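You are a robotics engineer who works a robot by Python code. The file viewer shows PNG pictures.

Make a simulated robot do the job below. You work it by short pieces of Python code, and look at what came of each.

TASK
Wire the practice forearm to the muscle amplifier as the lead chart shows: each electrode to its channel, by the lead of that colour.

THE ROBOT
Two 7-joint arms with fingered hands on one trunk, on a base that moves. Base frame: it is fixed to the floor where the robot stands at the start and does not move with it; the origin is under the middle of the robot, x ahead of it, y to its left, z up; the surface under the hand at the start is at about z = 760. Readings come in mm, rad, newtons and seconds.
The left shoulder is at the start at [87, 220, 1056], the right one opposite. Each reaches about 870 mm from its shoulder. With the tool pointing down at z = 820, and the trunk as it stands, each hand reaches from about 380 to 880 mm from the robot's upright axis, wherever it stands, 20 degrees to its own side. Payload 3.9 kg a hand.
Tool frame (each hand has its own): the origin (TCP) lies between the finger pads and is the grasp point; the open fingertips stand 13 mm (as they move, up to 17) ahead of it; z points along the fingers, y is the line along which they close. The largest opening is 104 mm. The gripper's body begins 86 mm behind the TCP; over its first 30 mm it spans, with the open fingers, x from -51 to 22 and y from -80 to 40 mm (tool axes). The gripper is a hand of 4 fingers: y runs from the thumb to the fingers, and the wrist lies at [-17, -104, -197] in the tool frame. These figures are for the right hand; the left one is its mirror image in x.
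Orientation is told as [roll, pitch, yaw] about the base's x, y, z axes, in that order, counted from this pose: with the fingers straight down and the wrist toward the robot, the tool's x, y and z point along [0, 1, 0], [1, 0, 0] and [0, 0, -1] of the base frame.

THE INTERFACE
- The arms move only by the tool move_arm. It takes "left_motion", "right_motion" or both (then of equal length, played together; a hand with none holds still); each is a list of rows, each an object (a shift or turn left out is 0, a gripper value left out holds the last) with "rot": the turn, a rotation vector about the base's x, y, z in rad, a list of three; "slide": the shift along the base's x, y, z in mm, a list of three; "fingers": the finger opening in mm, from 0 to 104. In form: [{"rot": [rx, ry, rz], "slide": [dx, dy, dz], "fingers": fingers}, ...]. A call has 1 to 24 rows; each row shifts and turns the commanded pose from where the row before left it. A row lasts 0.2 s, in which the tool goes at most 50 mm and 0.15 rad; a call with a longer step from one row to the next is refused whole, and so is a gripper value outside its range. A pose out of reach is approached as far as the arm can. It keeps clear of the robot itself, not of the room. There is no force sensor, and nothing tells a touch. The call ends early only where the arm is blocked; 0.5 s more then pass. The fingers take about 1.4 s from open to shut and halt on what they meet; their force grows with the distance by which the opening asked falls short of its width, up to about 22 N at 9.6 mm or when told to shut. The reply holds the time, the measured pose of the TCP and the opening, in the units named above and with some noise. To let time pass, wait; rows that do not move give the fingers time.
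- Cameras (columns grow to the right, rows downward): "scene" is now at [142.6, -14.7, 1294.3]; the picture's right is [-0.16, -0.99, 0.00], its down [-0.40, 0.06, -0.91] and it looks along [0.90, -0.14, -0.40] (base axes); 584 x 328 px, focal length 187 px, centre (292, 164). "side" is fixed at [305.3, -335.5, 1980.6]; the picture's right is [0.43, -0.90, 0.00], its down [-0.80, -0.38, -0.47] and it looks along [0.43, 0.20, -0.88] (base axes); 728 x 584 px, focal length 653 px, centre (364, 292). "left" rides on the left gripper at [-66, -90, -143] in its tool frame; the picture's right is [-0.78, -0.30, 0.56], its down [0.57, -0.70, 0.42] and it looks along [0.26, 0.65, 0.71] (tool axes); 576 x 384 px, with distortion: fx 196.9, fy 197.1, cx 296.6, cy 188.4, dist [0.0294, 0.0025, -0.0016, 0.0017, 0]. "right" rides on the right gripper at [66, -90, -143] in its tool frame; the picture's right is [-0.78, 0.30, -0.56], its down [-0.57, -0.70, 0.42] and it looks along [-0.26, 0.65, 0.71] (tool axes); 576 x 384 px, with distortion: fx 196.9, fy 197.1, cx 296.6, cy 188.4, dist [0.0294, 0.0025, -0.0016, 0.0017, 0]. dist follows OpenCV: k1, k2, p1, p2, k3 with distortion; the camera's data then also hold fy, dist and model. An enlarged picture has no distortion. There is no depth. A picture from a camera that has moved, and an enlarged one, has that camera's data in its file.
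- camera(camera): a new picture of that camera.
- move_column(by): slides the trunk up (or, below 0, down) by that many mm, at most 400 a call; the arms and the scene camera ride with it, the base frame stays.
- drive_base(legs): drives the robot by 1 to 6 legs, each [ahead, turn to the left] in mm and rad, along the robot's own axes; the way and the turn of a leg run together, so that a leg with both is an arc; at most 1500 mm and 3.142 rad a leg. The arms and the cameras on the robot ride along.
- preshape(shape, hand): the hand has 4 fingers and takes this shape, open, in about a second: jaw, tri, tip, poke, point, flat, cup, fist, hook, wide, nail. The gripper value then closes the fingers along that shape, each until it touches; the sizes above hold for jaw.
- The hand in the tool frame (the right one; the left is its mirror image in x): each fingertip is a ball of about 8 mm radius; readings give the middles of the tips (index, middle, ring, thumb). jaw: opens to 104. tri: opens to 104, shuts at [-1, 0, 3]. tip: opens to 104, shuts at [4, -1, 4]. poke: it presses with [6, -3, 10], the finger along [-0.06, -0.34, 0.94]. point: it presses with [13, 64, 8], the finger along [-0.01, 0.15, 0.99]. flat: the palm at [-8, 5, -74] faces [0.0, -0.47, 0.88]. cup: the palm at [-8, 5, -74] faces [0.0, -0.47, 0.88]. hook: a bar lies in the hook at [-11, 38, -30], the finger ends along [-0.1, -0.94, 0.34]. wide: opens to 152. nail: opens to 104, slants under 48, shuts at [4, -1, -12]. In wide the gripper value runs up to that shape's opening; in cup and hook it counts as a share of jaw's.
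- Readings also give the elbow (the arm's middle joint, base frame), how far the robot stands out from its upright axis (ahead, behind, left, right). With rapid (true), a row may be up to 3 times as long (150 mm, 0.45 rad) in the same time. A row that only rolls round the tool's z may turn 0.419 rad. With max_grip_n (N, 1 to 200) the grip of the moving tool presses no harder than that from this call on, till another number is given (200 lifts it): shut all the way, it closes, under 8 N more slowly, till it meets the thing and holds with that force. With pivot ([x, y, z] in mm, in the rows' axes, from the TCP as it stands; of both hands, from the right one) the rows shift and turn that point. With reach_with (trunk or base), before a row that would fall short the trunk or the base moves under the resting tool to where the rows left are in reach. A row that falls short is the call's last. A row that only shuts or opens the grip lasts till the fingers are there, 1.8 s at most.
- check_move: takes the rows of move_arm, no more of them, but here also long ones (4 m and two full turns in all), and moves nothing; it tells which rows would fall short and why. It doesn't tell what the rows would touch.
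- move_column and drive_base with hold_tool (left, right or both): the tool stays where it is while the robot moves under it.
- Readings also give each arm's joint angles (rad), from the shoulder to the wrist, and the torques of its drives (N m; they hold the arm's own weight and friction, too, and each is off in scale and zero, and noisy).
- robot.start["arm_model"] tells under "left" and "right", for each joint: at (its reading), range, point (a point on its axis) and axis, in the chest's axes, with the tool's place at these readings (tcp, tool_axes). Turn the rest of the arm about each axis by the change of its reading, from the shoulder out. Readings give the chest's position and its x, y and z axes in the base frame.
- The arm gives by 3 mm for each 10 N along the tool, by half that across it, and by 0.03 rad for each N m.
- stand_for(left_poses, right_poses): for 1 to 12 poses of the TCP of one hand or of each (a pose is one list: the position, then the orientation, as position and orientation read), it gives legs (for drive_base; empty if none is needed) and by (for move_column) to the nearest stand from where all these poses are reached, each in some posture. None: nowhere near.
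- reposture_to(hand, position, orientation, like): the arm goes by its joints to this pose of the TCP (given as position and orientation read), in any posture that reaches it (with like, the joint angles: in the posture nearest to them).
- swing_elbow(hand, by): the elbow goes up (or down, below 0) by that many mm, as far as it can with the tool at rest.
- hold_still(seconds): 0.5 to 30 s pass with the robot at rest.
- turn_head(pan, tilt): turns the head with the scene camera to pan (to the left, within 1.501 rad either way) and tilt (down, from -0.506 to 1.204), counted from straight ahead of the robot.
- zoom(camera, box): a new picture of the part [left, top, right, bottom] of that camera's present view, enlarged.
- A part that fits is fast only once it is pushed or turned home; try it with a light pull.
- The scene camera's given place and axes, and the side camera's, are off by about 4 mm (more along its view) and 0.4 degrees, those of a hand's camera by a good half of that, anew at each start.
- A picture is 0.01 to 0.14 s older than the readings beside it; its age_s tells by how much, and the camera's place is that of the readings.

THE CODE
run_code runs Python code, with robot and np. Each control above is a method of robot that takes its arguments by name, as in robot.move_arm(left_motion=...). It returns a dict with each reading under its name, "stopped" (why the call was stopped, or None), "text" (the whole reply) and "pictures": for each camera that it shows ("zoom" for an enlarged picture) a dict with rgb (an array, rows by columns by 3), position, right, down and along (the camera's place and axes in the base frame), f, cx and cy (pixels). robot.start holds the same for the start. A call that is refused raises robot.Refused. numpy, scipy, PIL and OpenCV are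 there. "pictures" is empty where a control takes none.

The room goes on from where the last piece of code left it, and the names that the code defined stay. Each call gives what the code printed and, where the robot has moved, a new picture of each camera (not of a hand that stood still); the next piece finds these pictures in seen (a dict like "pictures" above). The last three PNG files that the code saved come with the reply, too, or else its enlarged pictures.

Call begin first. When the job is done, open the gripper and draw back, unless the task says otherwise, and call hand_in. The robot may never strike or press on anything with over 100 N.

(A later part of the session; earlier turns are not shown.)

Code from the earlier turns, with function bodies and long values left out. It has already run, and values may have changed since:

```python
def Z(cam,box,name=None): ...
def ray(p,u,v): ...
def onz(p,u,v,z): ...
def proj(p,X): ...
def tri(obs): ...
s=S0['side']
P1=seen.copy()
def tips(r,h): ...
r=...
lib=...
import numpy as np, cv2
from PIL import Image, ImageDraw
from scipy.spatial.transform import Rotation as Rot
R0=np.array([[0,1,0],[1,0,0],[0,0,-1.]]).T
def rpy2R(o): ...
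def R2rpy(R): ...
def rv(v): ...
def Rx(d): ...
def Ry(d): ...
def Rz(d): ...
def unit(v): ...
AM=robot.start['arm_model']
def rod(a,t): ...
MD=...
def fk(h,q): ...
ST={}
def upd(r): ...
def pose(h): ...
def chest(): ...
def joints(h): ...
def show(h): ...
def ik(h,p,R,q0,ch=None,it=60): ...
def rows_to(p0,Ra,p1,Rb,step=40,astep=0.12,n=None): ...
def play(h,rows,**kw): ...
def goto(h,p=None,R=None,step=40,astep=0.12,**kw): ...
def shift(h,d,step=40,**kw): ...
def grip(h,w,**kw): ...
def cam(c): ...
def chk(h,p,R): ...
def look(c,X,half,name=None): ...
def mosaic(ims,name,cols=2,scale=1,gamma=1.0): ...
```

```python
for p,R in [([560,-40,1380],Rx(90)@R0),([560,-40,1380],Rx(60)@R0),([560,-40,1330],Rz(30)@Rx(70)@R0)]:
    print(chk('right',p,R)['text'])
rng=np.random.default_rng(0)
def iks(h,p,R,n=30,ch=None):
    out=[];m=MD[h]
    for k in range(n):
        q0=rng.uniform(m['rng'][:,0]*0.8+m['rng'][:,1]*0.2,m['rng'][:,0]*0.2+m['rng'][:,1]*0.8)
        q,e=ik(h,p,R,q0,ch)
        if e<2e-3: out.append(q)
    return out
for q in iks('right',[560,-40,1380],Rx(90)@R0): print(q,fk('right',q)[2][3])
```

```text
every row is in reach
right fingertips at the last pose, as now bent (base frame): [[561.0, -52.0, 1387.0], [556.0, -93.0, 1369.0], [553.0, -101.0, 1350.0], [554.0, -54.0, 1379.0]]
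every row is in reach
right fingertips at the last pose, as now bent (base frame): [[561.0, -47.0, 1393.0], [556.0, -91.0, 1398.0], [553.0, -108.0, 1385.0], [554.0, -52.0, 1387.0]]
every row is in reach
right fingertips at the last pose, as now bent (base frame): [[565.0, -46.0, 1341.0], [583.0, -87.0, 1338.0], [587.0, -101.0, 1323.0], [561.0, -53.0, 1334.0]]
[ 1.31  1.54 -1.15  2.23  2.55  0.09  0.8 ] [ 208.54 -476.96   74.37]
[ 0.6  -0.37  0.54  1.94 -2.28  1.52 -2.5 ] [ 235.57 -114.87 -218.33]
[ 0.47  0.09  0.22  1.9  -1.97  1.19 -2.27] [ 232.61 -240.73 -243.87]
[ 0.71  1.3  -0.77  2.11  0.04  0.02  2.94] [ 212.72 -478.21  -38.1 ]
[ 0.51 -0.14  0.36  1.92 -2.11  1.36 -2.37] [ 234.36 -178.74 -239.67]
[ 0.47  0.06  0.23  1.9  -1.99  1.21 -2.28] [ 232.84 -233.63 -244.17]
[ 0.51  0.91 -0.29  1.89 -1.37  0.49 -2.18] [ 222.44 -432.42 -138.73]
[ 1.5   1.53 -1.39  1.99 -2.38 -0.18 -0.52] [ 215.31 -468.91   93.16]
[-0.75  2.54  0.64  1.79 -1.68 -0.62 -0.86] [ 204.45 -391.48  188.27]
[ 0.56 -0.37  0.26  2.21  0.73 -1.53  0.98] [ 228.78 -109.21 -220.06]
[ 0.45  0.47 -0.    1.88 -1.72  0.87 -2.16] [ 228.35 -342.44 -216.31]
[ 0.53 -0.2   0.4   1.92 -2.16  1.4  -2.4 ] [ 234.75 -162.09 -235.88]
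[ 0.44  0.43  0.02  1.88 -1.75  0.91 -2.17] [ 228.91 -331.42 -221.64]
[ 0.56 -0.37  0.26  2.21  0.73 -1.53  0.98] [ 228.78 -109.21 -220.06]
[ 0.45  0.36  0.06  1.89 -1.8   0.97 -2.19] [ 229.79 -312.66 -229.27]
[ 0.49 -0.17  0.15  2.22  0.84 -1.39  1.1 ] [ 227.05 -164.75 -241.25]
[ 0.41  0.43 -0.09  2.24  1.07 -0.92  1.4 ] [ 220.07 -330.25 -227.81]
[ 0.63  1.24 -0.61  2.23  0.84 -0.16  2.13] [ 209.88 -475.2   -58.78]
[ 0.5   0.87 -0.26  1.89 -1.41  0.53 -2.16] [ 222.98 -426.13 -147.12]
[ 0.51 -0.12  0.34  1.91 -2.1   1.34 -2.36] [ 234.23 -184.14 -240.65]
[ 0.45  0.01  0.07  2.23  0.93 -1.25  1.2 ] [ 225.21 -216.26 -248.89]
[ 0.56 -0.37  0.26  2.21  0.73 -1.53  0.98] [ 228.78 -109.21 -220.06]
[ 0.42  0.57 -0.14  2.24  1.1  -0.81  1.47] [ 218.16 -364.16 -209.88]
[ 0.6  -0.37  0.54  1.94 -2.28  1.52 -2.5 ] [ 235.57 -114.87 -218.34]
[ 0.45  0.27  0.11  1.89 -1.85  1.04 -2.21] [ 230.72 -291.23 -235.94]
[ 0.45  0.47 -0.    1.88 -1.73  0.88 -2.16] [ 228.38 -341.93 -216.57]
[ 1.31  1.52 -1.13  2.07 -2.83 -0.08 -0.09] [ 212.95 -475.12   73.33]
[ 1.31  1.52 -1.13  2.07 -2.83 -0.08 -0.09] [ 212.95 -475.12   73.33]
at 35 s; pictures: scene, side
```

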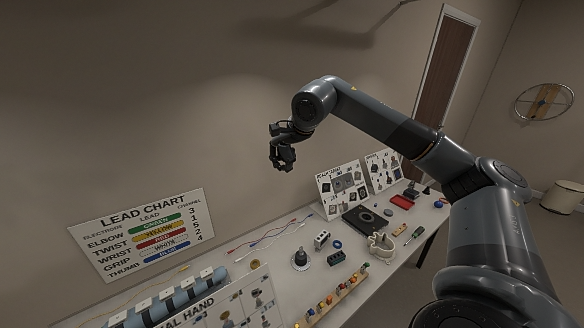

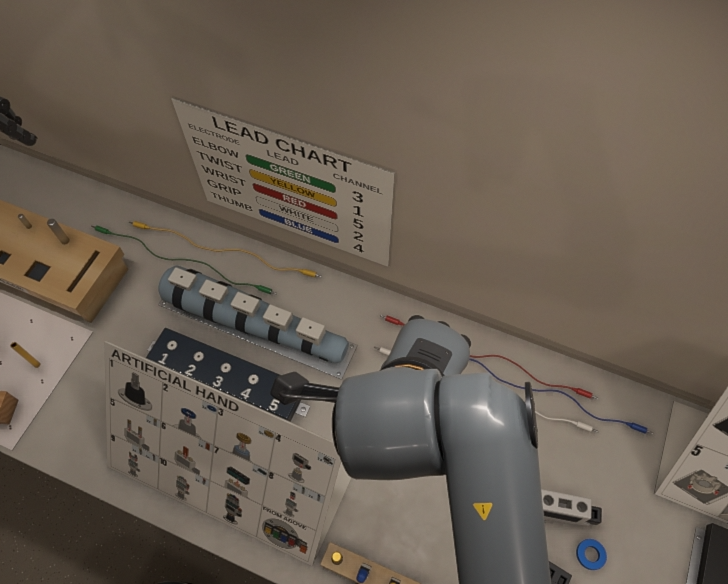

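```python
Rv=np.array([-s['along'],-s['down'],-s['right']]).T; Rv=Rot.from_matrix(Rv).as_matrix()
pv=s['position']+650*s['along']; pv=pv+Rv@np.array([0,0,20])
print(pv,chk('right',pv,Rv)['text'])
goto('right',pv,Rv); show('right')
upd(robot.turn_head(pan=-0.45,tilt=0.45))
def grid(z,h,plane_x=0,ys=range(-120,81,20),zs=range(-200,41,20)):
    im=Image.fromarray((255*(z['rgb']/255.)**0.6).astype(np.uint8));d=ImageDraw.Draw(im);p,R=pose(h)
    for y in ys:
        for zz in zs:
            u,v=proj(z,p+R@np.array([plane_x,y,zz]));c=(255,0,0) if y==0 and zz==0 else (0,255,0)
            d.ellipse([u-1.5,v-1.5,u+1.5,v+1.5],fill=c)
    for t in ST[h+'_fingertips']:
        u,v=proj(z,p+R@np.array(t));rr=8*z['f']/((p+R@np.array(t)-z['position'])@z['along']);d.ellipse([u-rr,v-rr,u+rr,v+rr],outline=(255,255,0))
    return im
for sh in ['nail','tip']:
    upd(robot.preshape(shape=sh,hand='right')); grip('right',30); grip('right',14); upd(robot.hold_still(seconds=0.5))
    print(ST['right_grip_width'],ST['right_fingertips'])
    p,R=pose('right')
    z1=look('side',p+R@np.array([0,-10,-50]),100); z2=look('scene',p+R@np.array([0,0,-50]),50)
    mosaic([grid(z1,'right'),grid(z2,'right',ys=[0])],sh+'.png')
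```

```text
[ 573.28 -185.88 1407.3 ] right hand would fall short: row 13, 14, 15 (row 13: joint 7 at its end (1 is at the shoulder); short by 5.0 mm and 0.052 rad; another posture of the arm reaches the last pose; with reach_with the robot looks for a place from which the rows are in reach)
right fingertips at the last pose, as now bent (base frame): [[576.0, -198.0, 1414.0], [598.0, -233.0, 1396.0], [607.0, -237.0, 1378.0], [575.0, -200.0, 1404.0]]
right [565.9, -198.5, 1399.8] [ 78.3 -22.1  24.8] w 0.1 q [0.819, 0.26, 0.623, 1.285, -1.585, 1.763, -3.009] elb [312.6, -279.9, 1179.7] chest [-0.4, -1.4, 1346.6]
14.8 [[8.0, 14.6, -11.4], [-10.8, -3.6, -45.6], [-29.4, -7.9, -53.7], [0.2, -15.4, -13.7]]
14.5 [[9.0, 14.0, 4.9], [-11.2, -4.5, -46.1], [-29.4, -7.9, -53.7], [-0.8, -16.4, 2.5]]
at 52 s; pictures: scene, right, side, nail.png, tip.png
```

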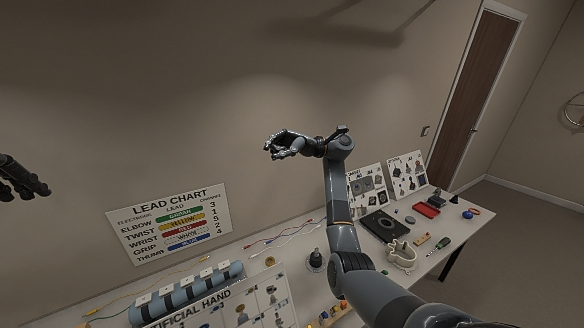

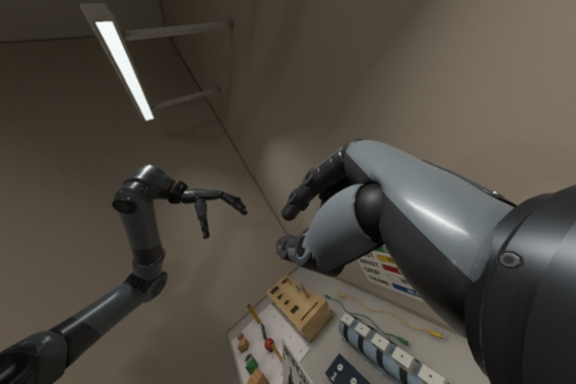

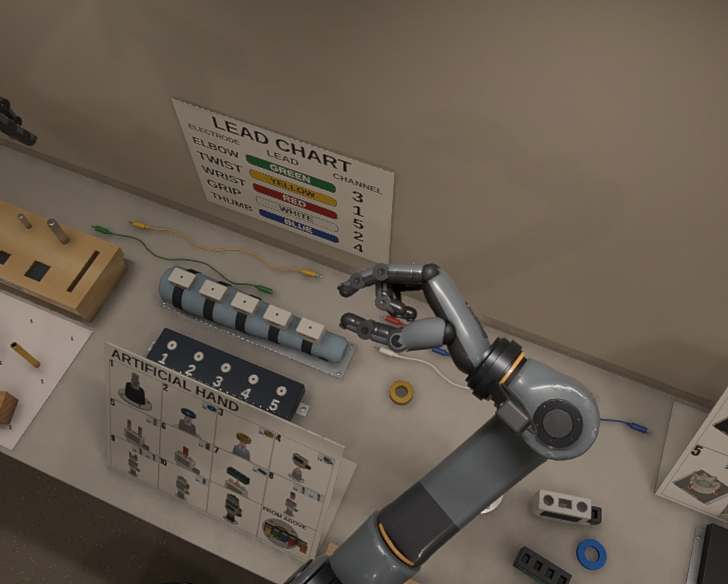

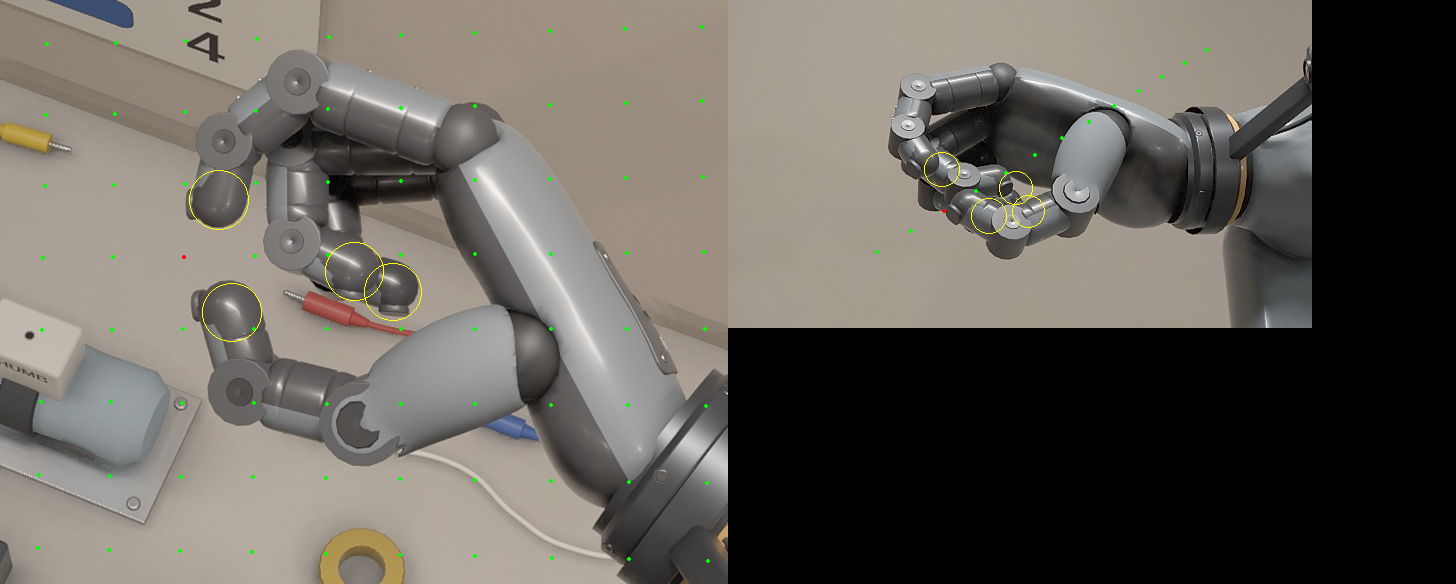

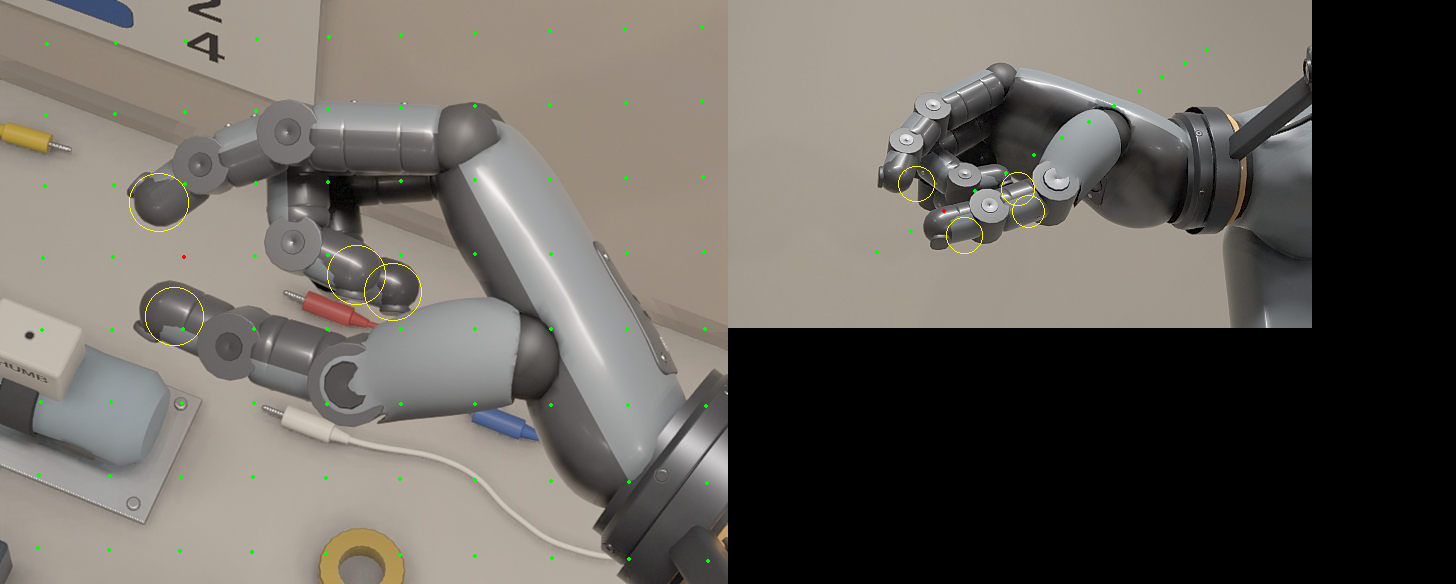

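```python
ps=P1['scene']
print('legs',onz(ps,165,275,0),onz(ps,497,251,0),'base front',onz(ps,290,288,0),onz(ps,290,288,250), 'edge',onz(ps,290,247,760),onz(ps,60,263,760),onz(ps,480,238,760))
goto('right',[538,-279,1338],R0); show('right')
upd(robot.turn_head(pan=0,tilt=0.9))
z1=Z('scene',[100,180,480,328]); z2=Z('right',[0,170,260,384]); z3=Z('left',[330,150,576,384])
mosaic([z1,z2,z3],'a.png',gamma=0.6)
```

```text
legs [336.41 916.02   0.  ] [  494.75 -1590.02    -0.  ] base front [256.92  13.58   0.  ] [235.92  11.36 250.  ] edge [330.43   7.59 760.  ] [273.87 885.   760.  ] [ 364.51 -775.89  760.  ]
right [537.4, -277.8, 1339.9] [0.  0.1 0.2] w 14.5 q [0.791, 1.255, -0.063, 1.803, -1.922, 1.714, -2.691] elb [223.1, -474.5, 1330.9] chest [-0.9, -0.5, 1348.6]
at 56 s; pictures: scene, right, side, a.png
```

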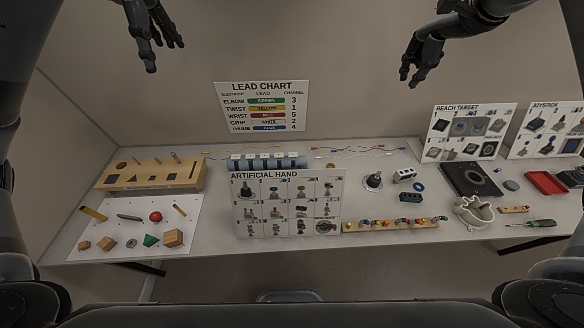

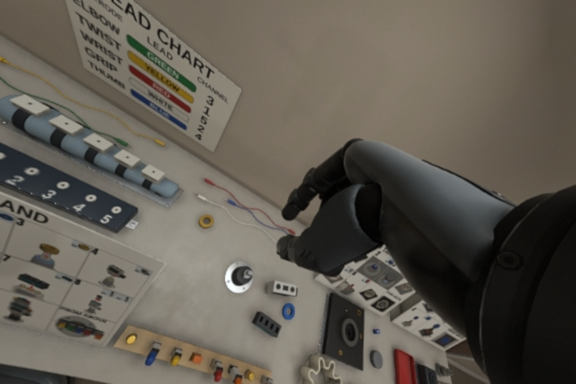

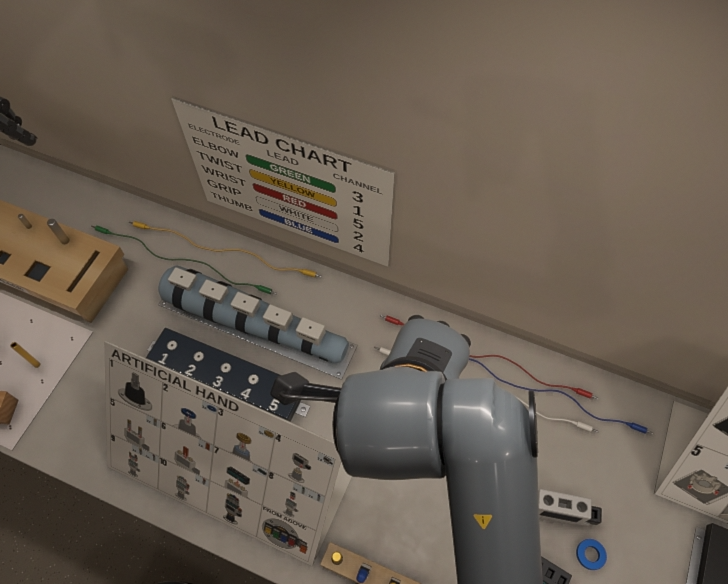

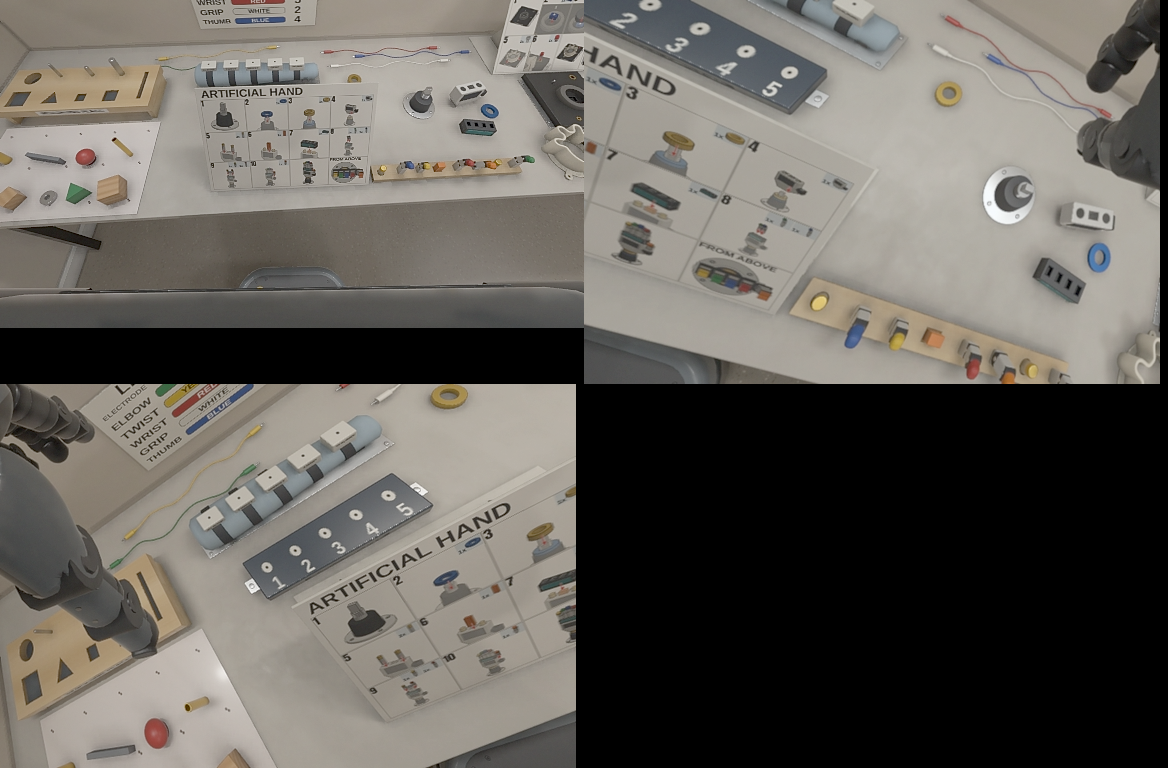

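```python
for h,p in (('right',[450,-330,1338]),('left',[450,330,1388])):
    for yaw in (-150,-120,-90,90,120,150):
        print(h,yaw,chk(h,p,Rz(yaw)@R0)['text'].split('\n')[0][:200])
```

```text
right -150 every row is in reach
right -120 every row is in reach
right -90 every row is in reach
right 90 right hand would fall short: row 4, 5, 6, 7, 8, 9, 10, 11, 12, 13, 14 (row 4: joint 7 at its end (1 is at the shoulder); short by 7.0 mm and 0.105 rad; another posture of the arm reaches the last pose
right 120 right hand would fall short: row 4, 5, 6, 7, 8, 9, 10, 11, 12, 13, 14, 15, 16, 17, 18 (row 4: joint 7 at its end (1 is at the shoulder); short by 6.0 mm and 0.122 rad; another posture of the arm reach
right 150 right hand would fall short: row 4, 5, 6, 7, 8, 9, 10, 11, 12, 13, 14, 15, 16, 17, 18, 19, 20, 21, 22 (row 4: joint 7 at its end (1 is at the shoulder); short by 5.0 mm and 0.122 rad; another posture 
left -150 every row is in reach
left -120 every row is in reach
left -90 every row is in reach
left 90 every row is in reach
left 120 every row is in reach
left 150 left hand would fall short: row 22 (row 22: joint 3, 6, 7 at its end (1 is at the shoulder); short by 3.0 mm and 0.052 rad; the last pose is in reach with the trunk moved by 100.0 mm; with reach_with
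at 56 s; pictures: scene, side
```

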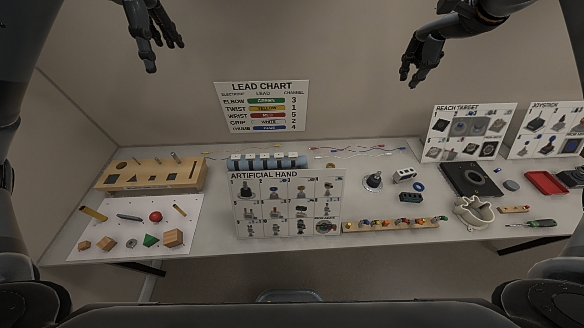

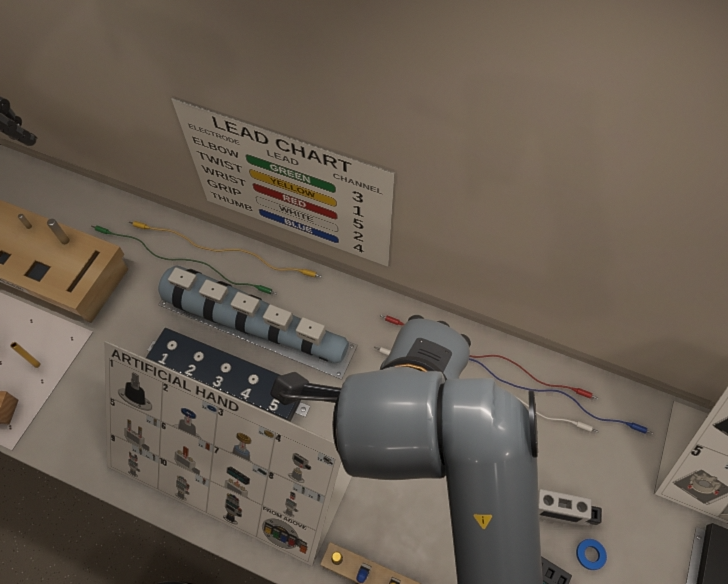

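```python
goto('right',[450,-330,1338],Rz(-130)@R0); show('right')
pb=cam('right')
im=Image.fromarray((255*(pb['rgb']/255.)**0.6).astype(np.uint8)).resize((1152,768),Image.LANCZOS);d=ImageDraw.Draw(im)
for x in (0,100,200,300):
    for zz in range(200,1401,200):
        X=np.array([x,0,zz]);
        if (X-pb['position'])@pb['along']<50: continue
        u,v=2*proj(pb,X);d.ellipse([u-2,v-2,u+2,v+2],fill=(255,0,0));d.text((u+3,v),f'{x},{zz}',fill=(255,255,0))
im.save('a.png')
```

```text
right [450.3, -330.2, 1335.1] [   0.     0.  -130.6] w 14.5 q [2.515, 1.29, -2.431, 1.593, -1.154, 2.012, -0.55] elb [203.4, -395.8, 1573.0] chest [-0.8, -1.0, 1347.6]
at 61 s; pictures: scene, right, side, a.png
```

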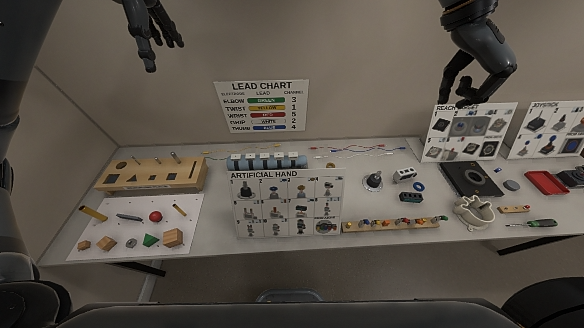

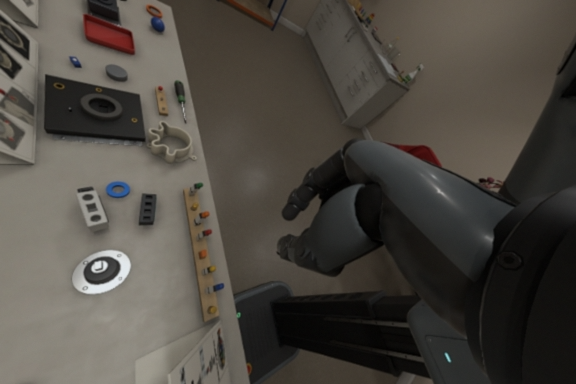

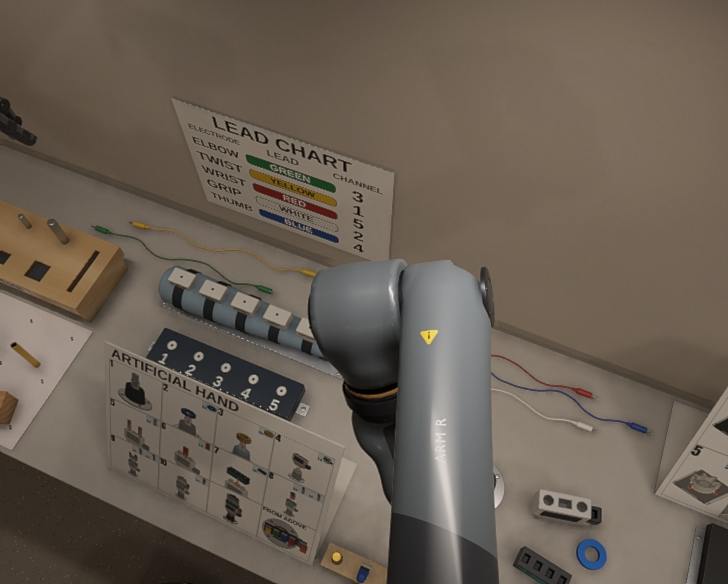

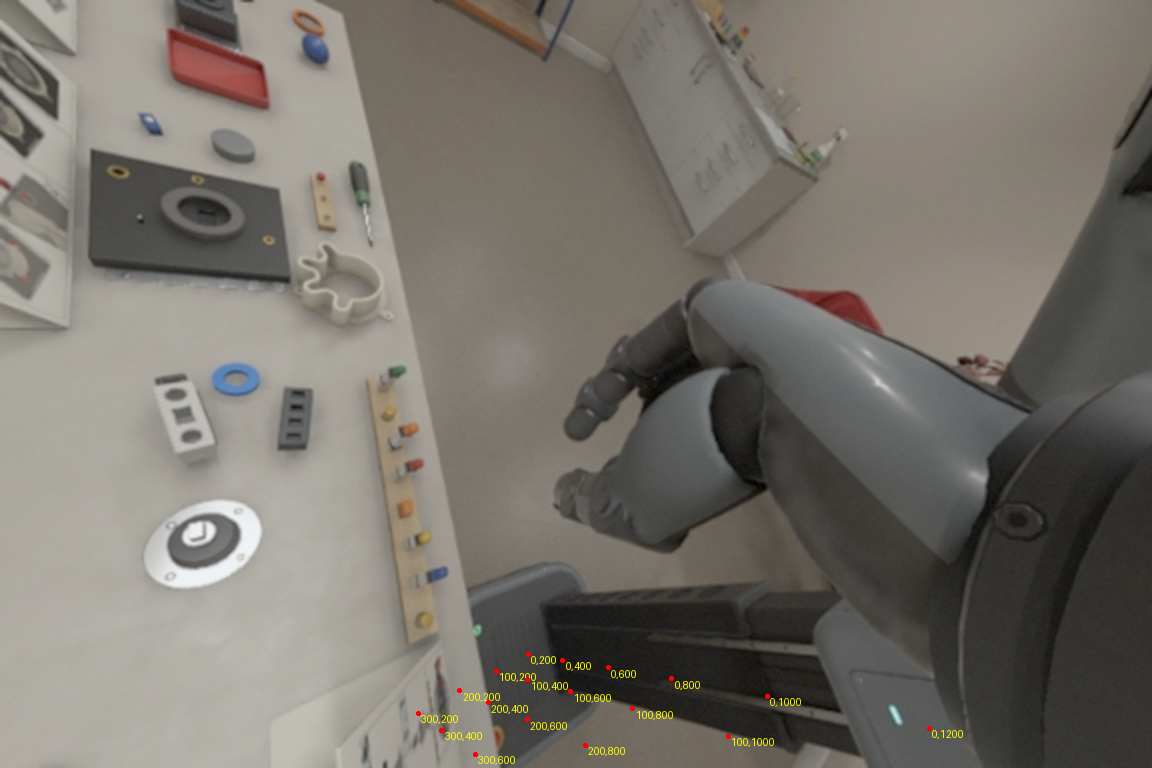

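```python
goto('right',[480,-330,1338],R0); goto('left',[480,330,1338],R0)
upd(robot.preshape(shape='tip',hand='left')); grip('left',30); grip('right',30)
r=upd(robot.drive_base(legs=[[240,0]])); print(r['text'])
upd(robot.turn_head(pan=0,tilt=1.1))
```

```text
clock: 71.5
left_position: [717.0, 331.1, 1338.9]
left_orientation: [0.0, -0.002, 0.0]
left_grip_width: 26.8
left_shape: tip
left_fingertips: [[-9.2, 21.1, 5.7], [11.5, -4.5, -44.6], [29.7, -7.4, -54.7], [-1.3, -22.6, 2.6]]
left_joint angles: [0.339, 1.361, 0.298, 2.281, 1.363, -1.707, 0.721]
left_joint torques: [11.85, 6.95, 6.96, -1.23, -0.59, 0.87, 0.14]
left_elbow: [390.3, 502.0, 1312.0]
right_position: [718.3, -329.8, 1341.4]
right_orientation: [-0.007, -0.003, -0.001]
right_grip_width: 30.6
right_shape: tip
right_fingertips: [[9.0, 22.3, 4.0], [-11.2, -4.5, -46.1], [-29.4, -7.9, -53.7], [-0.5, -23.3, 3.1]]
right_joint angles: [2.482, 2.026, -2.108, 1.96, -1.484, 1.258, -2.765]
right_joint torques: [11.05, -5.23, 10.58, -2.08, 0.49, -0.82, 0.09]
right_elbow: [323.0, -494.8, 1445.5]
trunk travel left (down, up): [-800.0, 140.0]
robot x, y, heading: [243.0, 1.1, -0.002]
stands out: [526.0, 235.0, 578.0, 565.0]
chest position: [237.1, -0.3, 1348.3]
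chest axes: [[1.0, 0.0003, 0.0029], [-0.0003, 1.0, 0.0], [-0.0029, 0.0, 1.0]]
head pan, tilt: [0.002, 0.899]
at 73 s; pictures: scene, right, left, side
```

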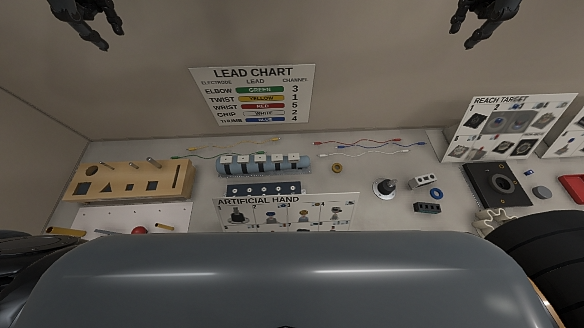

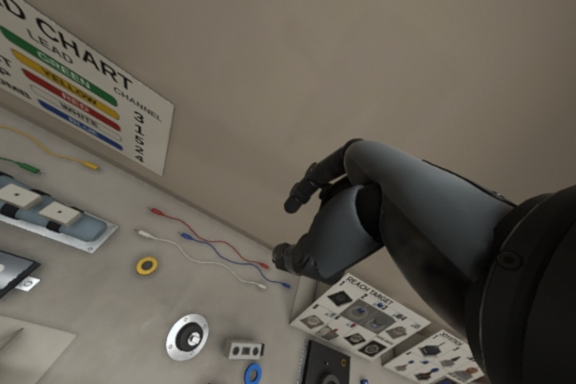

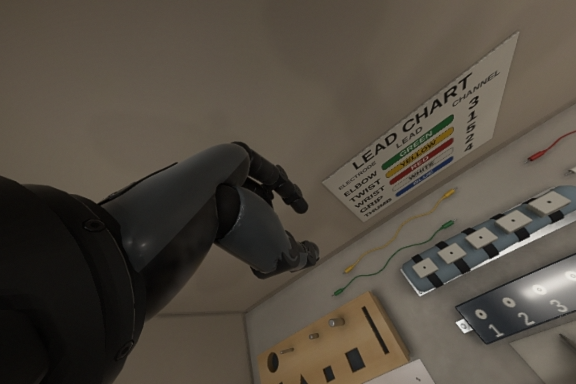

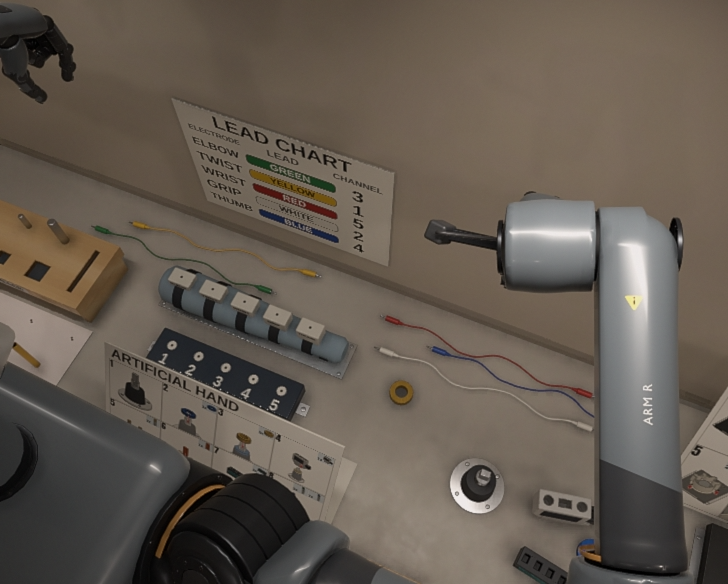

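```python
P2=seen.copy()
pl,pr,ps,sd=P2['left'],P2['right'],P2['scene'],P2['side']
print('box corner far-right top',tri([(sd,121,247),(pl,372,292),(ps,191,159)]))
print('box corner near-right top',tri([(sd,77,304),(pl,405,357),(ps,182,192)]))
print('peg1 top',tri([(sd,51,222),(pl,333,322),(ps,148,159)]))
print('peg2 top',tri([(sd,21,216),(pl,311,336),(ps,130,163)]))
print('knob top',tri([(sd,484,476),(pr,196,339),(ps,394,181)]))
print('card2 corner',tri([(pr,349,274),(ps,473,97)]),tri([(pr,291,322),(ps,441,162),(sd,656,494)]))
print('card top L',tri([(sd,106,342),(ps,212,198)]),'R',tri([(sd,345,446),(ps,359,192)]))
print('foot',onz(pr,77,335,760),onz(sd,357,462,760),onz(pl,506,348,760))
print('grey',onz(sd,535,487,800),onz(sd,600,520,800))
z1=Z('scene',[200,130,330,210]); z2=Z('left',[300,170,576,354]); z3=Z('right',[0,150,300,350])
mosaic([z1,z2,z3],'a.png',gamma=0.7)
```

```text
box corner far-right top (array([723.23, 409.27, 866.45]), [4.82, 1.38, 5.67])
box corner near-right top (array([585.98, 416.16, 854.3 ]), [2.3, 2.84, 4.98])
peg1 top (array([688.6 , 521.18, 933.41]), [4.68, 6.25, 10.7])
peg2 top (array([686.05, 609.84, 903.57]), [5.37, 5.04, 10.0])
knob top (array([ 622.63, -410.67,  849.21]), [5.9, 6.37, 12.1])
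card2 corner (array([ 884.4 , -676.33, 1042.36]), [11.23, 11.23]) (array([ 756.02, -712.98,  755.16]), [6.11, 13.6, 8.18])
card top L (array([519.92, 243.67, 981.59]), [3.12, 3.12]) R (array([ 529.27, -198.37, 1009.48]), [3.75, 3.75])
foot [ 554.57 -197.42  760.  ] [ 564.78 -197.66  760.  ] [544.98 229.53 760.  ]
grey [ 651.81 -505.38  800.  ] [ 646.76 -624.51  800.  ]
at 73 s; pictures: a.png
```

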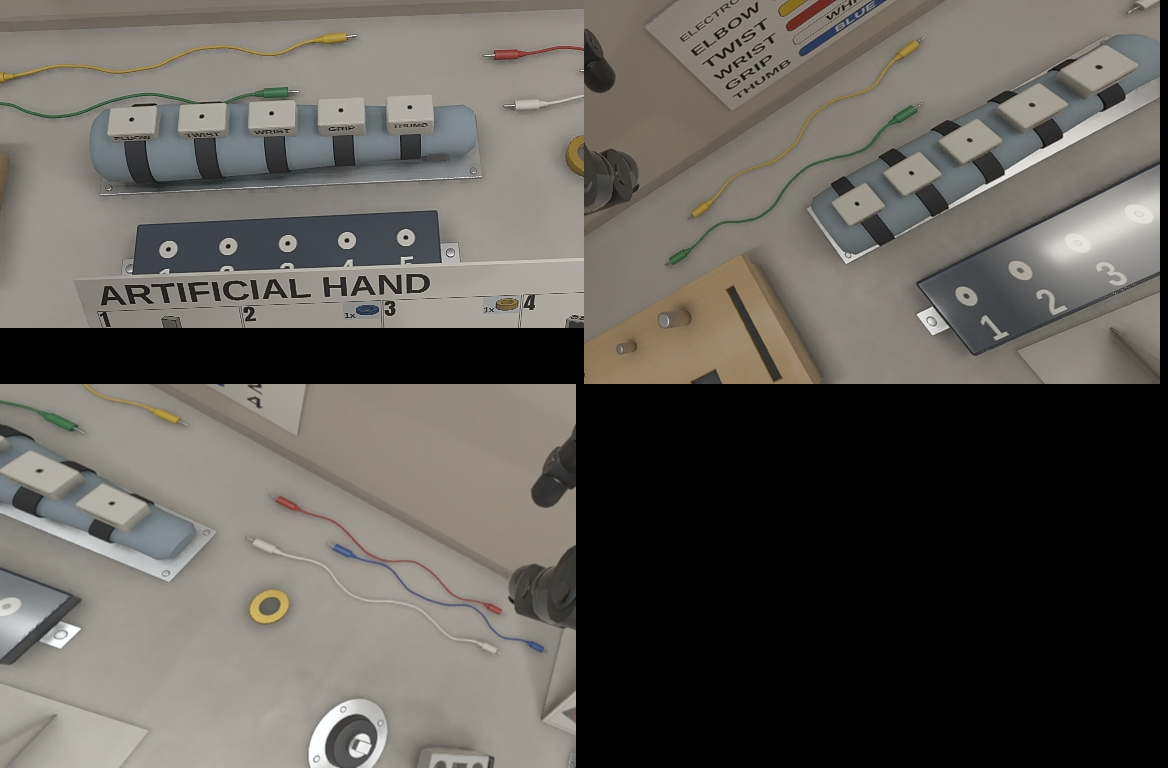

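```python
lib2 = r'''
HS=np.array([[9,14,5,8],[10,25,-6,8.5],[11,34,-29,9.5],[11,33,-55,10],[11,32,-79,11],
 [-11,-4,-46,8],[-11,3,-30,8.5],[-11,16,-30,8.5],[-11,30,-30,9.5],[-11,31,-55,10],[-11,32,-79,11],
 [-30,-7,-54,8],[-32,0,-38,8.5],[-35,27,-38,9.5],[-37,28,-60,10],[-39,28,-84,12],
 [0,-16,3,8],[0,-25,-12,9.5],[1,-30,-28,9.5],[2,-35,-43,13],[3,-30,-70,17],[5,-27,-93,14],
 [-30,0,-105,22],[0,0,-105,22],[-30,-30,-122,22],[0,-30,-122,22],
 [-17,-62,-140,38],[-17,-104,-197,50],[69,-98,-152,21],[35,-90,-160,14]],float)
def hs(h):
    a=HS.copy()
    if h=='left': a[:,0]*=-1
    return a
TA=np.radians(2.65); TR=Rz(2.65)
def T2(X): return np.asarray(X)@TR   # to table axes
# boxes in table axes: name, lo, hi
BOX=[('table',(320,-2000,0),(2000,2000,760)),('wall',(916,-2000,0),(2000,2000,3000)),
 ('card',(440,-228,760),(522,205,1035)),('cardlow',(355,-228,760),(440,205,915)),('cardfoot',(355,-228,760),(556,205,766)),('strut',(500,-170,760),(540,150,830)),
 ('amp',(560,-75,760),(645,228,799)),('arm',(692,-125,760),(770,280,838)),('electrodes',(711,-78,760),(753,250,860)),
 ('wood',(570,372,760),(760,950,862)),('pegs',(690,470,760),(730,800,930)),
 ('knob',(575,-490,760),(665,-400,850)),('ring',(692,-272,760),(737,-227,773)),('grey',(590,-680,760),(660,-530,810)),('block',(480,-700,760),(590,-520,790)),
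 ('rack',(340,-720,760),(440,-200,870)),('card2',(715,-1200,760),(916,-705,1050)),('sheet',(320,370,760),(570,950,830))]
def sdf(X,skip=()):
    Y=T2(X);D=[];N=[]
    for n,lo,hi in BOX:
        if n in skip: continue
        lo=np.array(lo);hi=np.array(hi);d=np.maximum(lo-Y,Y-hi)
        D.append(np.linalg.norm(np.maximum(d,0),axis=1)+np.minimum(d.max(1),0));N.append(n)
    return np.array(D).T,N
def armsph(h,q,ch=None):
    cp,cR=ch if ch else chest();x,R,P,A=fk(h,q)
    w5=P[4]+A[4]*((P[5]-P[4])@A[4])
    pts=[np.r_[P[1]+(P[3]-P[1])*t,62] for t in np.linspace(0,1,6)]+[np.r_[P[4]+(w5-P[4])*t,46] for t in np.linspace(-0.1,1,8)]+[np.r_[(w5+P[5])/2,48]]
    pts=np.array(pts);pts[:,:3]=pts[:,:3]@cR.T+cp
    return pts
def handsph(h,p,R):
    a=hs(h);a[:,:3]=a[:,:3]@R.T+p;return a
def clear(S,skip=()):
    D,N=sdf(S[:,:3],skip);D=D-S[:,3:4];i,j=np.unravel_index(D.argmin(),D.shape);return round(float(D[i,j]),1),N[j],int(i)
def qpose(h,q,ch=None):
    cp,cR=ch if ch else chest();x,R,P,A=fk(h,q);return cR@x+cp,cR@R
def allsph(h): return np.r_[handsph(h,*pose(h)),armsph(h,joints(h))]
def pairclear(A,B): return round(float((np.linalg.norm(A[:,None,:3]-B[None,:,:3],axis=2)-A[:,None,3]-B[None,:,3]).min()),1)
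def other(h): return 'left' if h=='right' else 'right'
def status(h): print(h,'hand',clear(handsph(h,*pose(h)),('table',)),'arm',clear(armsph(h,joints(h))),'other arm',pairclear(allsph(h),allsph(other(h))))
def hole(z,X,rad=12,size=5):
    g=cv2.cvtColor(z['rgb'],cv2.COLOR_RGB2GRAY).astype(np.float32)
    k=z['f']/((X-z['position'])@z['along']);u,v=proj(z,X)
    sg=max(1.0,size*k/3.2)
    a=cv2.GaussianBlur(g,(0,0),sg*0.8);b=cv2.GaussianBlur(g,(0,0),sg*1.7);dg=b-a
    yy,xx=np.mgrid[:g.shape[0],:g.shape[1]]
    m=(xx-u)**2+(yy-v)**2<(rad*k)**2
    if not m.any(): return None
    i=np.where(m,dg,-1e9).argmax();v0,u0=divmod(i,g.shape[1])
    m=(xx-u0)**2+(yy-v0)**2<(size*k*0.95)**2
    g2=cv2.GaussianBlur(g,(0,0),0.8);lo=g2[m].min();hi=np.percentile(g2[m],80)
    if hi-lo<25: return None
    w=np.clip(((lo+0.6*(hi-lo))-g2)/(0.3*(hi-lo)),0,1)*m
    return float((w*xx).sum()/w.sum()),float((w*yy).sum()/w.sum()),float(2*np.sqrt(w.sum()/np.pi)/k),float(hi-lo)
def zoomat(c,p,X,fac=6):
    H,W=p['rgb'].shape[:2];u,v=proj(p,X);hw=W/2/fac;hh=H/2/fac
    if (X-p['position'])@p['along']<30 or not(5<u<W-5 and 5<v<H-5): return None
    u=min(max(u,hw),W-hw);v=min(max(v,hh),H-hh)
    return Z(c,[u-hw,v-hh,u+hw,v+hh])
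def crop(z,u,v,r=40,sc=1,mark=True):
    im=Image.fromarray(z['rgb']).crop((int(round(u))-r,int(round(v))-r,int(round(u))+r,int(round(v))+r))
    if sc!=1: im=im.resize((2*r*sc,2*r*sc),Image.BICUBIC)
    if mark:
        d=ImageDraw.Draw(im);x=(u-int(round(u))+r+.5)*sc;y=(v-int(round(v))+r+.5)*sc;d.line([x-3,y,x+3,y],fill=(255,0,0));d.line([x,y-3,x,y+3],fill=(255,0,0))
    return im
def meta(z): return {k:v for k,v in z.items() if k!='rgb'}
'''
exec(lib2)
LM={'elbow':[720.6,259.4,858],'twist':[723.4,189.6,859],'wrist':[725.5,121.6,859],'grip':[729,52.7,859],'thumb':[733,-16.8,858],
'1':[605.8,224.9,797.5],'2':[608.2,165.5,797.5],'3':[611.4,106.2,797.5],'4':[614.2,46.3,797],'5':[617,-13.7,797]}
LM={k:np.array(v,float) for k,v in LM.items()}
OBS=[];VIEW=[0]
def collect(c,names=None,rad=14):
    p=cam(c);ims=[];VIEW[0]+=1
    for n in (names or LM):
        z=zoomat(c,p,LM[n]); r=None if z is None else hole(z,LM[n],rad)
        if r is None: ims.append(Image.new('RGB',(80,80)));continue
        OBS.append(dict(c=c,view=VIEW[0],n=n,z=meta(z),uv=r[:2],d=r[2]));ims.append(crop(z,r[0],r[1]))
    return ims
upd(robot.hold_still(seconds=0.5))
status('left');status('right')
ims=[]
for c in ('side','scene','left','right'): ims+=collect(c)
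mosaic(ims,'a.png',cols=10,scale=1.4)
for o in OBS: print(o['c'],o['n'],np.array(o['uv'])-proj(o['z'],LM[o['n']]),round(o['d'],1),o['z']['position'])
```

```text
left hand (137.1, 'wall', 10) arm (252.8, 'wall', 14) other arm 312.3
right hand (166.0, 'wall', 2) arm (252.5, 'wall', 13) other arm 312.3
side elbow [-2.54 -8.18] 4.3 [ 305.3 -335.5 1980.6]
side twist [-1.25 -6.68] 4.3 [ 305.3 -335.5 1980.6]
side wrist [ 5.18 -6.43] 4.3 [ 305.3 -335.5 1980.6]
side grip [ 7.23 -3.46] 4.3 [ 305.3 -335.5 1980.6]
side thumb [ 6.66 -1.29] 4.4 [ 305.3 -335.5 1980.6]
side 1 [-2.31 -3.57] 4.5 [ 305.3 -335.5 1980.6]
side 2 [-0.75 -3.1 ] 4.5 [ 305.3 -335.5 1980.6]
side 3 [-0.16 -0.23] 4.5 [ 305.3 -335.5 1980.6]
side 4 [-0.75  0.2 ] 4.5 [ 305.3 -335.5 1980.6]
side 5 [-1.2   1.21] 4.6 [ 305.3 -335.5 1980.6]
scene elbow [-22.27  -7.07] 4.3 [ 355.5    0.1 1538.7]
scene twist [-20.83  -7.44] 4.3 [ 355.5    0.1 1538.7]
scene wrist [-17.47  -9.4 ] 4.3 [ 355.5    0.1 1538.7]
scene grip [-15.8  -9.6] 4.3 [ 355.5    0.1 1538.7]
scene thumb [-15.08  -9.82] 4.3 [ 355.5    0.1 1538.7]
scene 1 [-18.78  -4.79] 4.6 [ 355.5    0.1 1538.7]
scene 2 [-17.53  -6.02] 4.5 [ 355.5    0.1 1538.7]
scene 3 [-16.33  -6.03] 4.5 [ 355.5    0.1 1538.7]
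scene 4 [-16.24  -6.79] 4.6 [ 355.5    0.1 1538.7]
scene 5 [-16.23  -7.38] 4.5 [ 355.5    0.1 1538.7]
left elbow [-8.47 -2.86] 5.2 [ 630.6  263.1 1481.2]
left twist [-10.32  -3.43] 5.3 [ 630.6  263.1 1481.2]
left wrist [-9.74 -8.11] 5.5 [ 630.6  263.1 1481.2]
left grip [-8.57 -8.73] 5.5 [ 630.6  263.1 1481.2]
left thumb [-6.53 -8.74] 5.6 [ 630.6  263.1 1481.2]
left 1 [-6.94 -3.98] 5.9 [ 630.6  263.1 1481.2]
left 2 [-8.21 -5.75] 6.1 [ 630.6  263.1 1481.2]
left 3 [17.82 32.18] 7.0 [ 630.6  263.1 1481.2]
right grip [-20.43   2.34] 5.8 [ 631.6 -262.9 1484.7]
right thumb [-18.3    5.02] 5.6 [ 631.6 -262.9 1484.7]
at 73 s; pictures: scene, side, a.png
```

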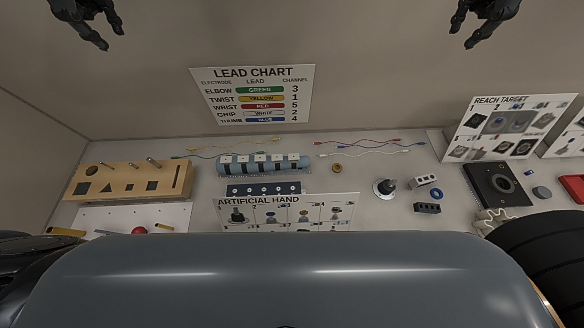

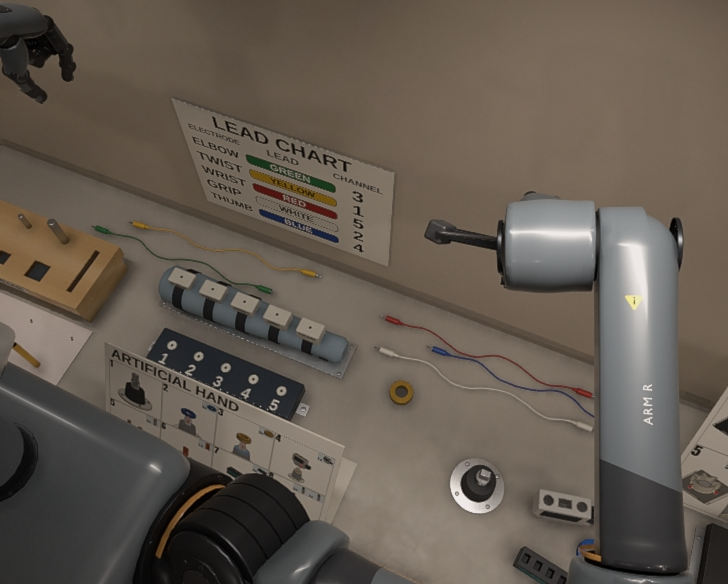

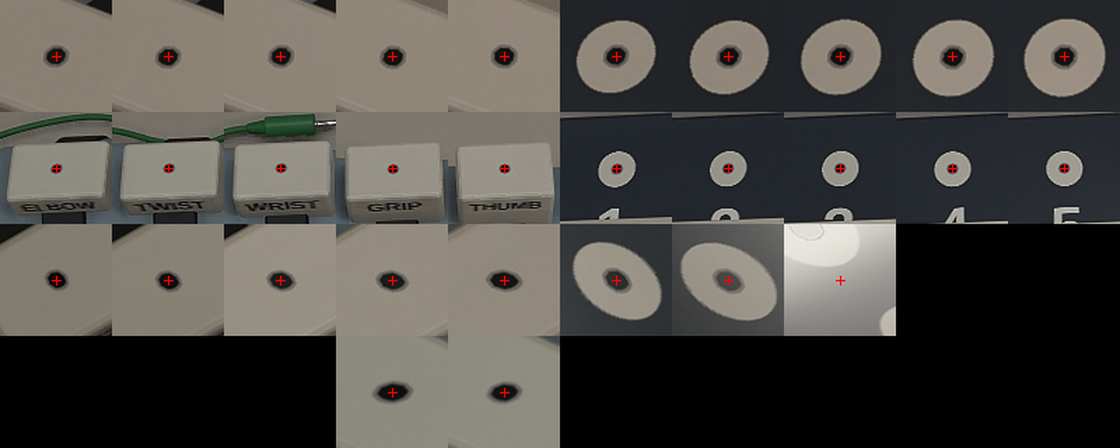

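```python
lib3 = r'''
from scipy.spatial.transform import Slerp
def pathcheck(h,p1,R1,skip=('table',),n=10):
    p0,Ra=pose(h);q=joints(h);w=Rot.from_matrix(R1@Ra.T).as_rotvec();hc=[];ac=[];oc=[];O=allsph(other(h))
    for t in np.linspace(0,1,n+1)[1:]:
        p=p0+(np.array(p1)-p0)*t;R=rv(w*t)@Ra;q,e=ik(h,p,R,q)
        A=handsph(h,p,R);B=armsph(h,q);hc.append(clear(A,skip));ac.append(clear(B));oc.append(pairclear(np.r_[A,B],O))
    return min(hc),min(ac),min(oc),q
def sgo(h,p=None,R=None,hm=10,am=25,om=25,step=40,astep=0.12,v=True,**kw):
    p0,Ra=pose(h);p=p0 if p is None else np.array(p,float);R=Ra if R is None else R
    hc,ac,oc,q=pathcheck(h,p,R);t=chk(h,p,R)['text'].split('\n')[0]
    if hc[0]<hm or ac[0]<am or oc<om or not t.startswith('every row'):
        print('NOT MOVED',h,hc,ac,oc,t[:260]);return False
    r=goto(h,p,R,step,astep,**kw)
    if v: show(h);status(h)
    return not r.get('stopped')
'''
exec(lib3)
OBS[:]=[o for o in OBS if not(o['c']=='left' and o['n']=='3')]
ims=[]
for p,R in [([740,-100,1150],R0),([720,-20,1060],Rz(25)@R0),([720,20,1080],Rz(-30)@R0),([740,-20,1000],Rx(35)@R0),([740,80,1050],Rz(20)@Rx(20)@R0),([730,60,1150],Rz(-60)@R0),([760,-150,1050],Rz(30)@Rx(30)@R0)]:
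    if sgo('right',p,R):
        upd(robot.hold_still(seconds=0.5)); ims+=collect('right')
mosaic(ims,'a.png',cols=10,scale=1.2)
```

```text
right [739.9, -100.6, 1150.0] [0.1 0.3 0. ] w 30.6 q [2.131, 1.168, -2.066, 2.1, -1.874, 0.888, -1.662] elb [510.5, -381.4, 1530.4] chest [242.1, 0.9, 1347.4]
right hand (137.4, 'wall', 2) arm (190.4, 'wall', 13) other arm 306.2
right [719.5, -20.9, 1061.5] [ 0.1 -0.3 25.3] w 30.6 q [1.937, 0.892, -2.033, 2.023, -2.152, 0.644, -1.676] elb [572.4, -323.3, 1490.8] chest [242.1, 0.7, 1348.2]
right hand (145.7, 'wall', 15) arm (194.4, 'wall', 13) other arm 302.5
right [720.9, 19.1, 1078.1] [  0.1   0.  -30.1] w 30.6 q [1.892, 0.531, -1.817, 1.754, -1.85, 1.381, -0.956] elb [605.1, -227.6, 1466.4] chest [242.3, -0.3, 1347.4]
right hand (151.0, 'wall', 2) arm (192.6, 'wall', 13) other arm 199.6
right [737.9, -18.9, 1001.1] [35.   0.4 -0.2] w 30.6 q [1.52, 1.009, -1.906, 2.028, -2.852, 0.539, -0.7] elb [569.8, -380.2, 1397.4] chest [241.7, 0.2, 1349.5]
right hand (108.3, 'card', 27) arm (138.5, 'card', 14) other arm 316.6
right [741.0, 79.0, 1051.2] [19.7 -0.2 20.2] w 30.6 q [2.019, 0.6, -2.131, 1.791, -2.206, 0.318, -1.166] elb [592.3, -241.4, 1493.3] chest [241.6, -0.7, 1342.6]
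right hand (114.0, 'wall', 15) arm (163.1, 'wall', 13) other arm 272.3
right [729.4, 61.4, 1150.7] [  0.3   0.2 -60.2] w 30.6 q [2.215, 0.297, -2.002, 1.407, -1.232, 1.475, -0.805] elb [567.1, -137.0, 1520.7] chest [241.8, 1.7, 1342.3]
right hand (147.4, 'wall', 28) arm (147.6, 'wall', 13) other arm 115.4
right [760.1, -150.8, 1049.2] [29.9 -0.4 30.1] w 30.6 q [2.012, 1.051, -2.536, 1.73, -2.564, -0.435, -1.223] elb [543.2, -370.0, 1494.7] chest [242.2, -0.6, 1341.6]
right hand (92.3, 'wall', 15) arm (117.5, 'wall', 13) other arm 314.0
at 94 s; pictures: scene, right, side, a.png
```

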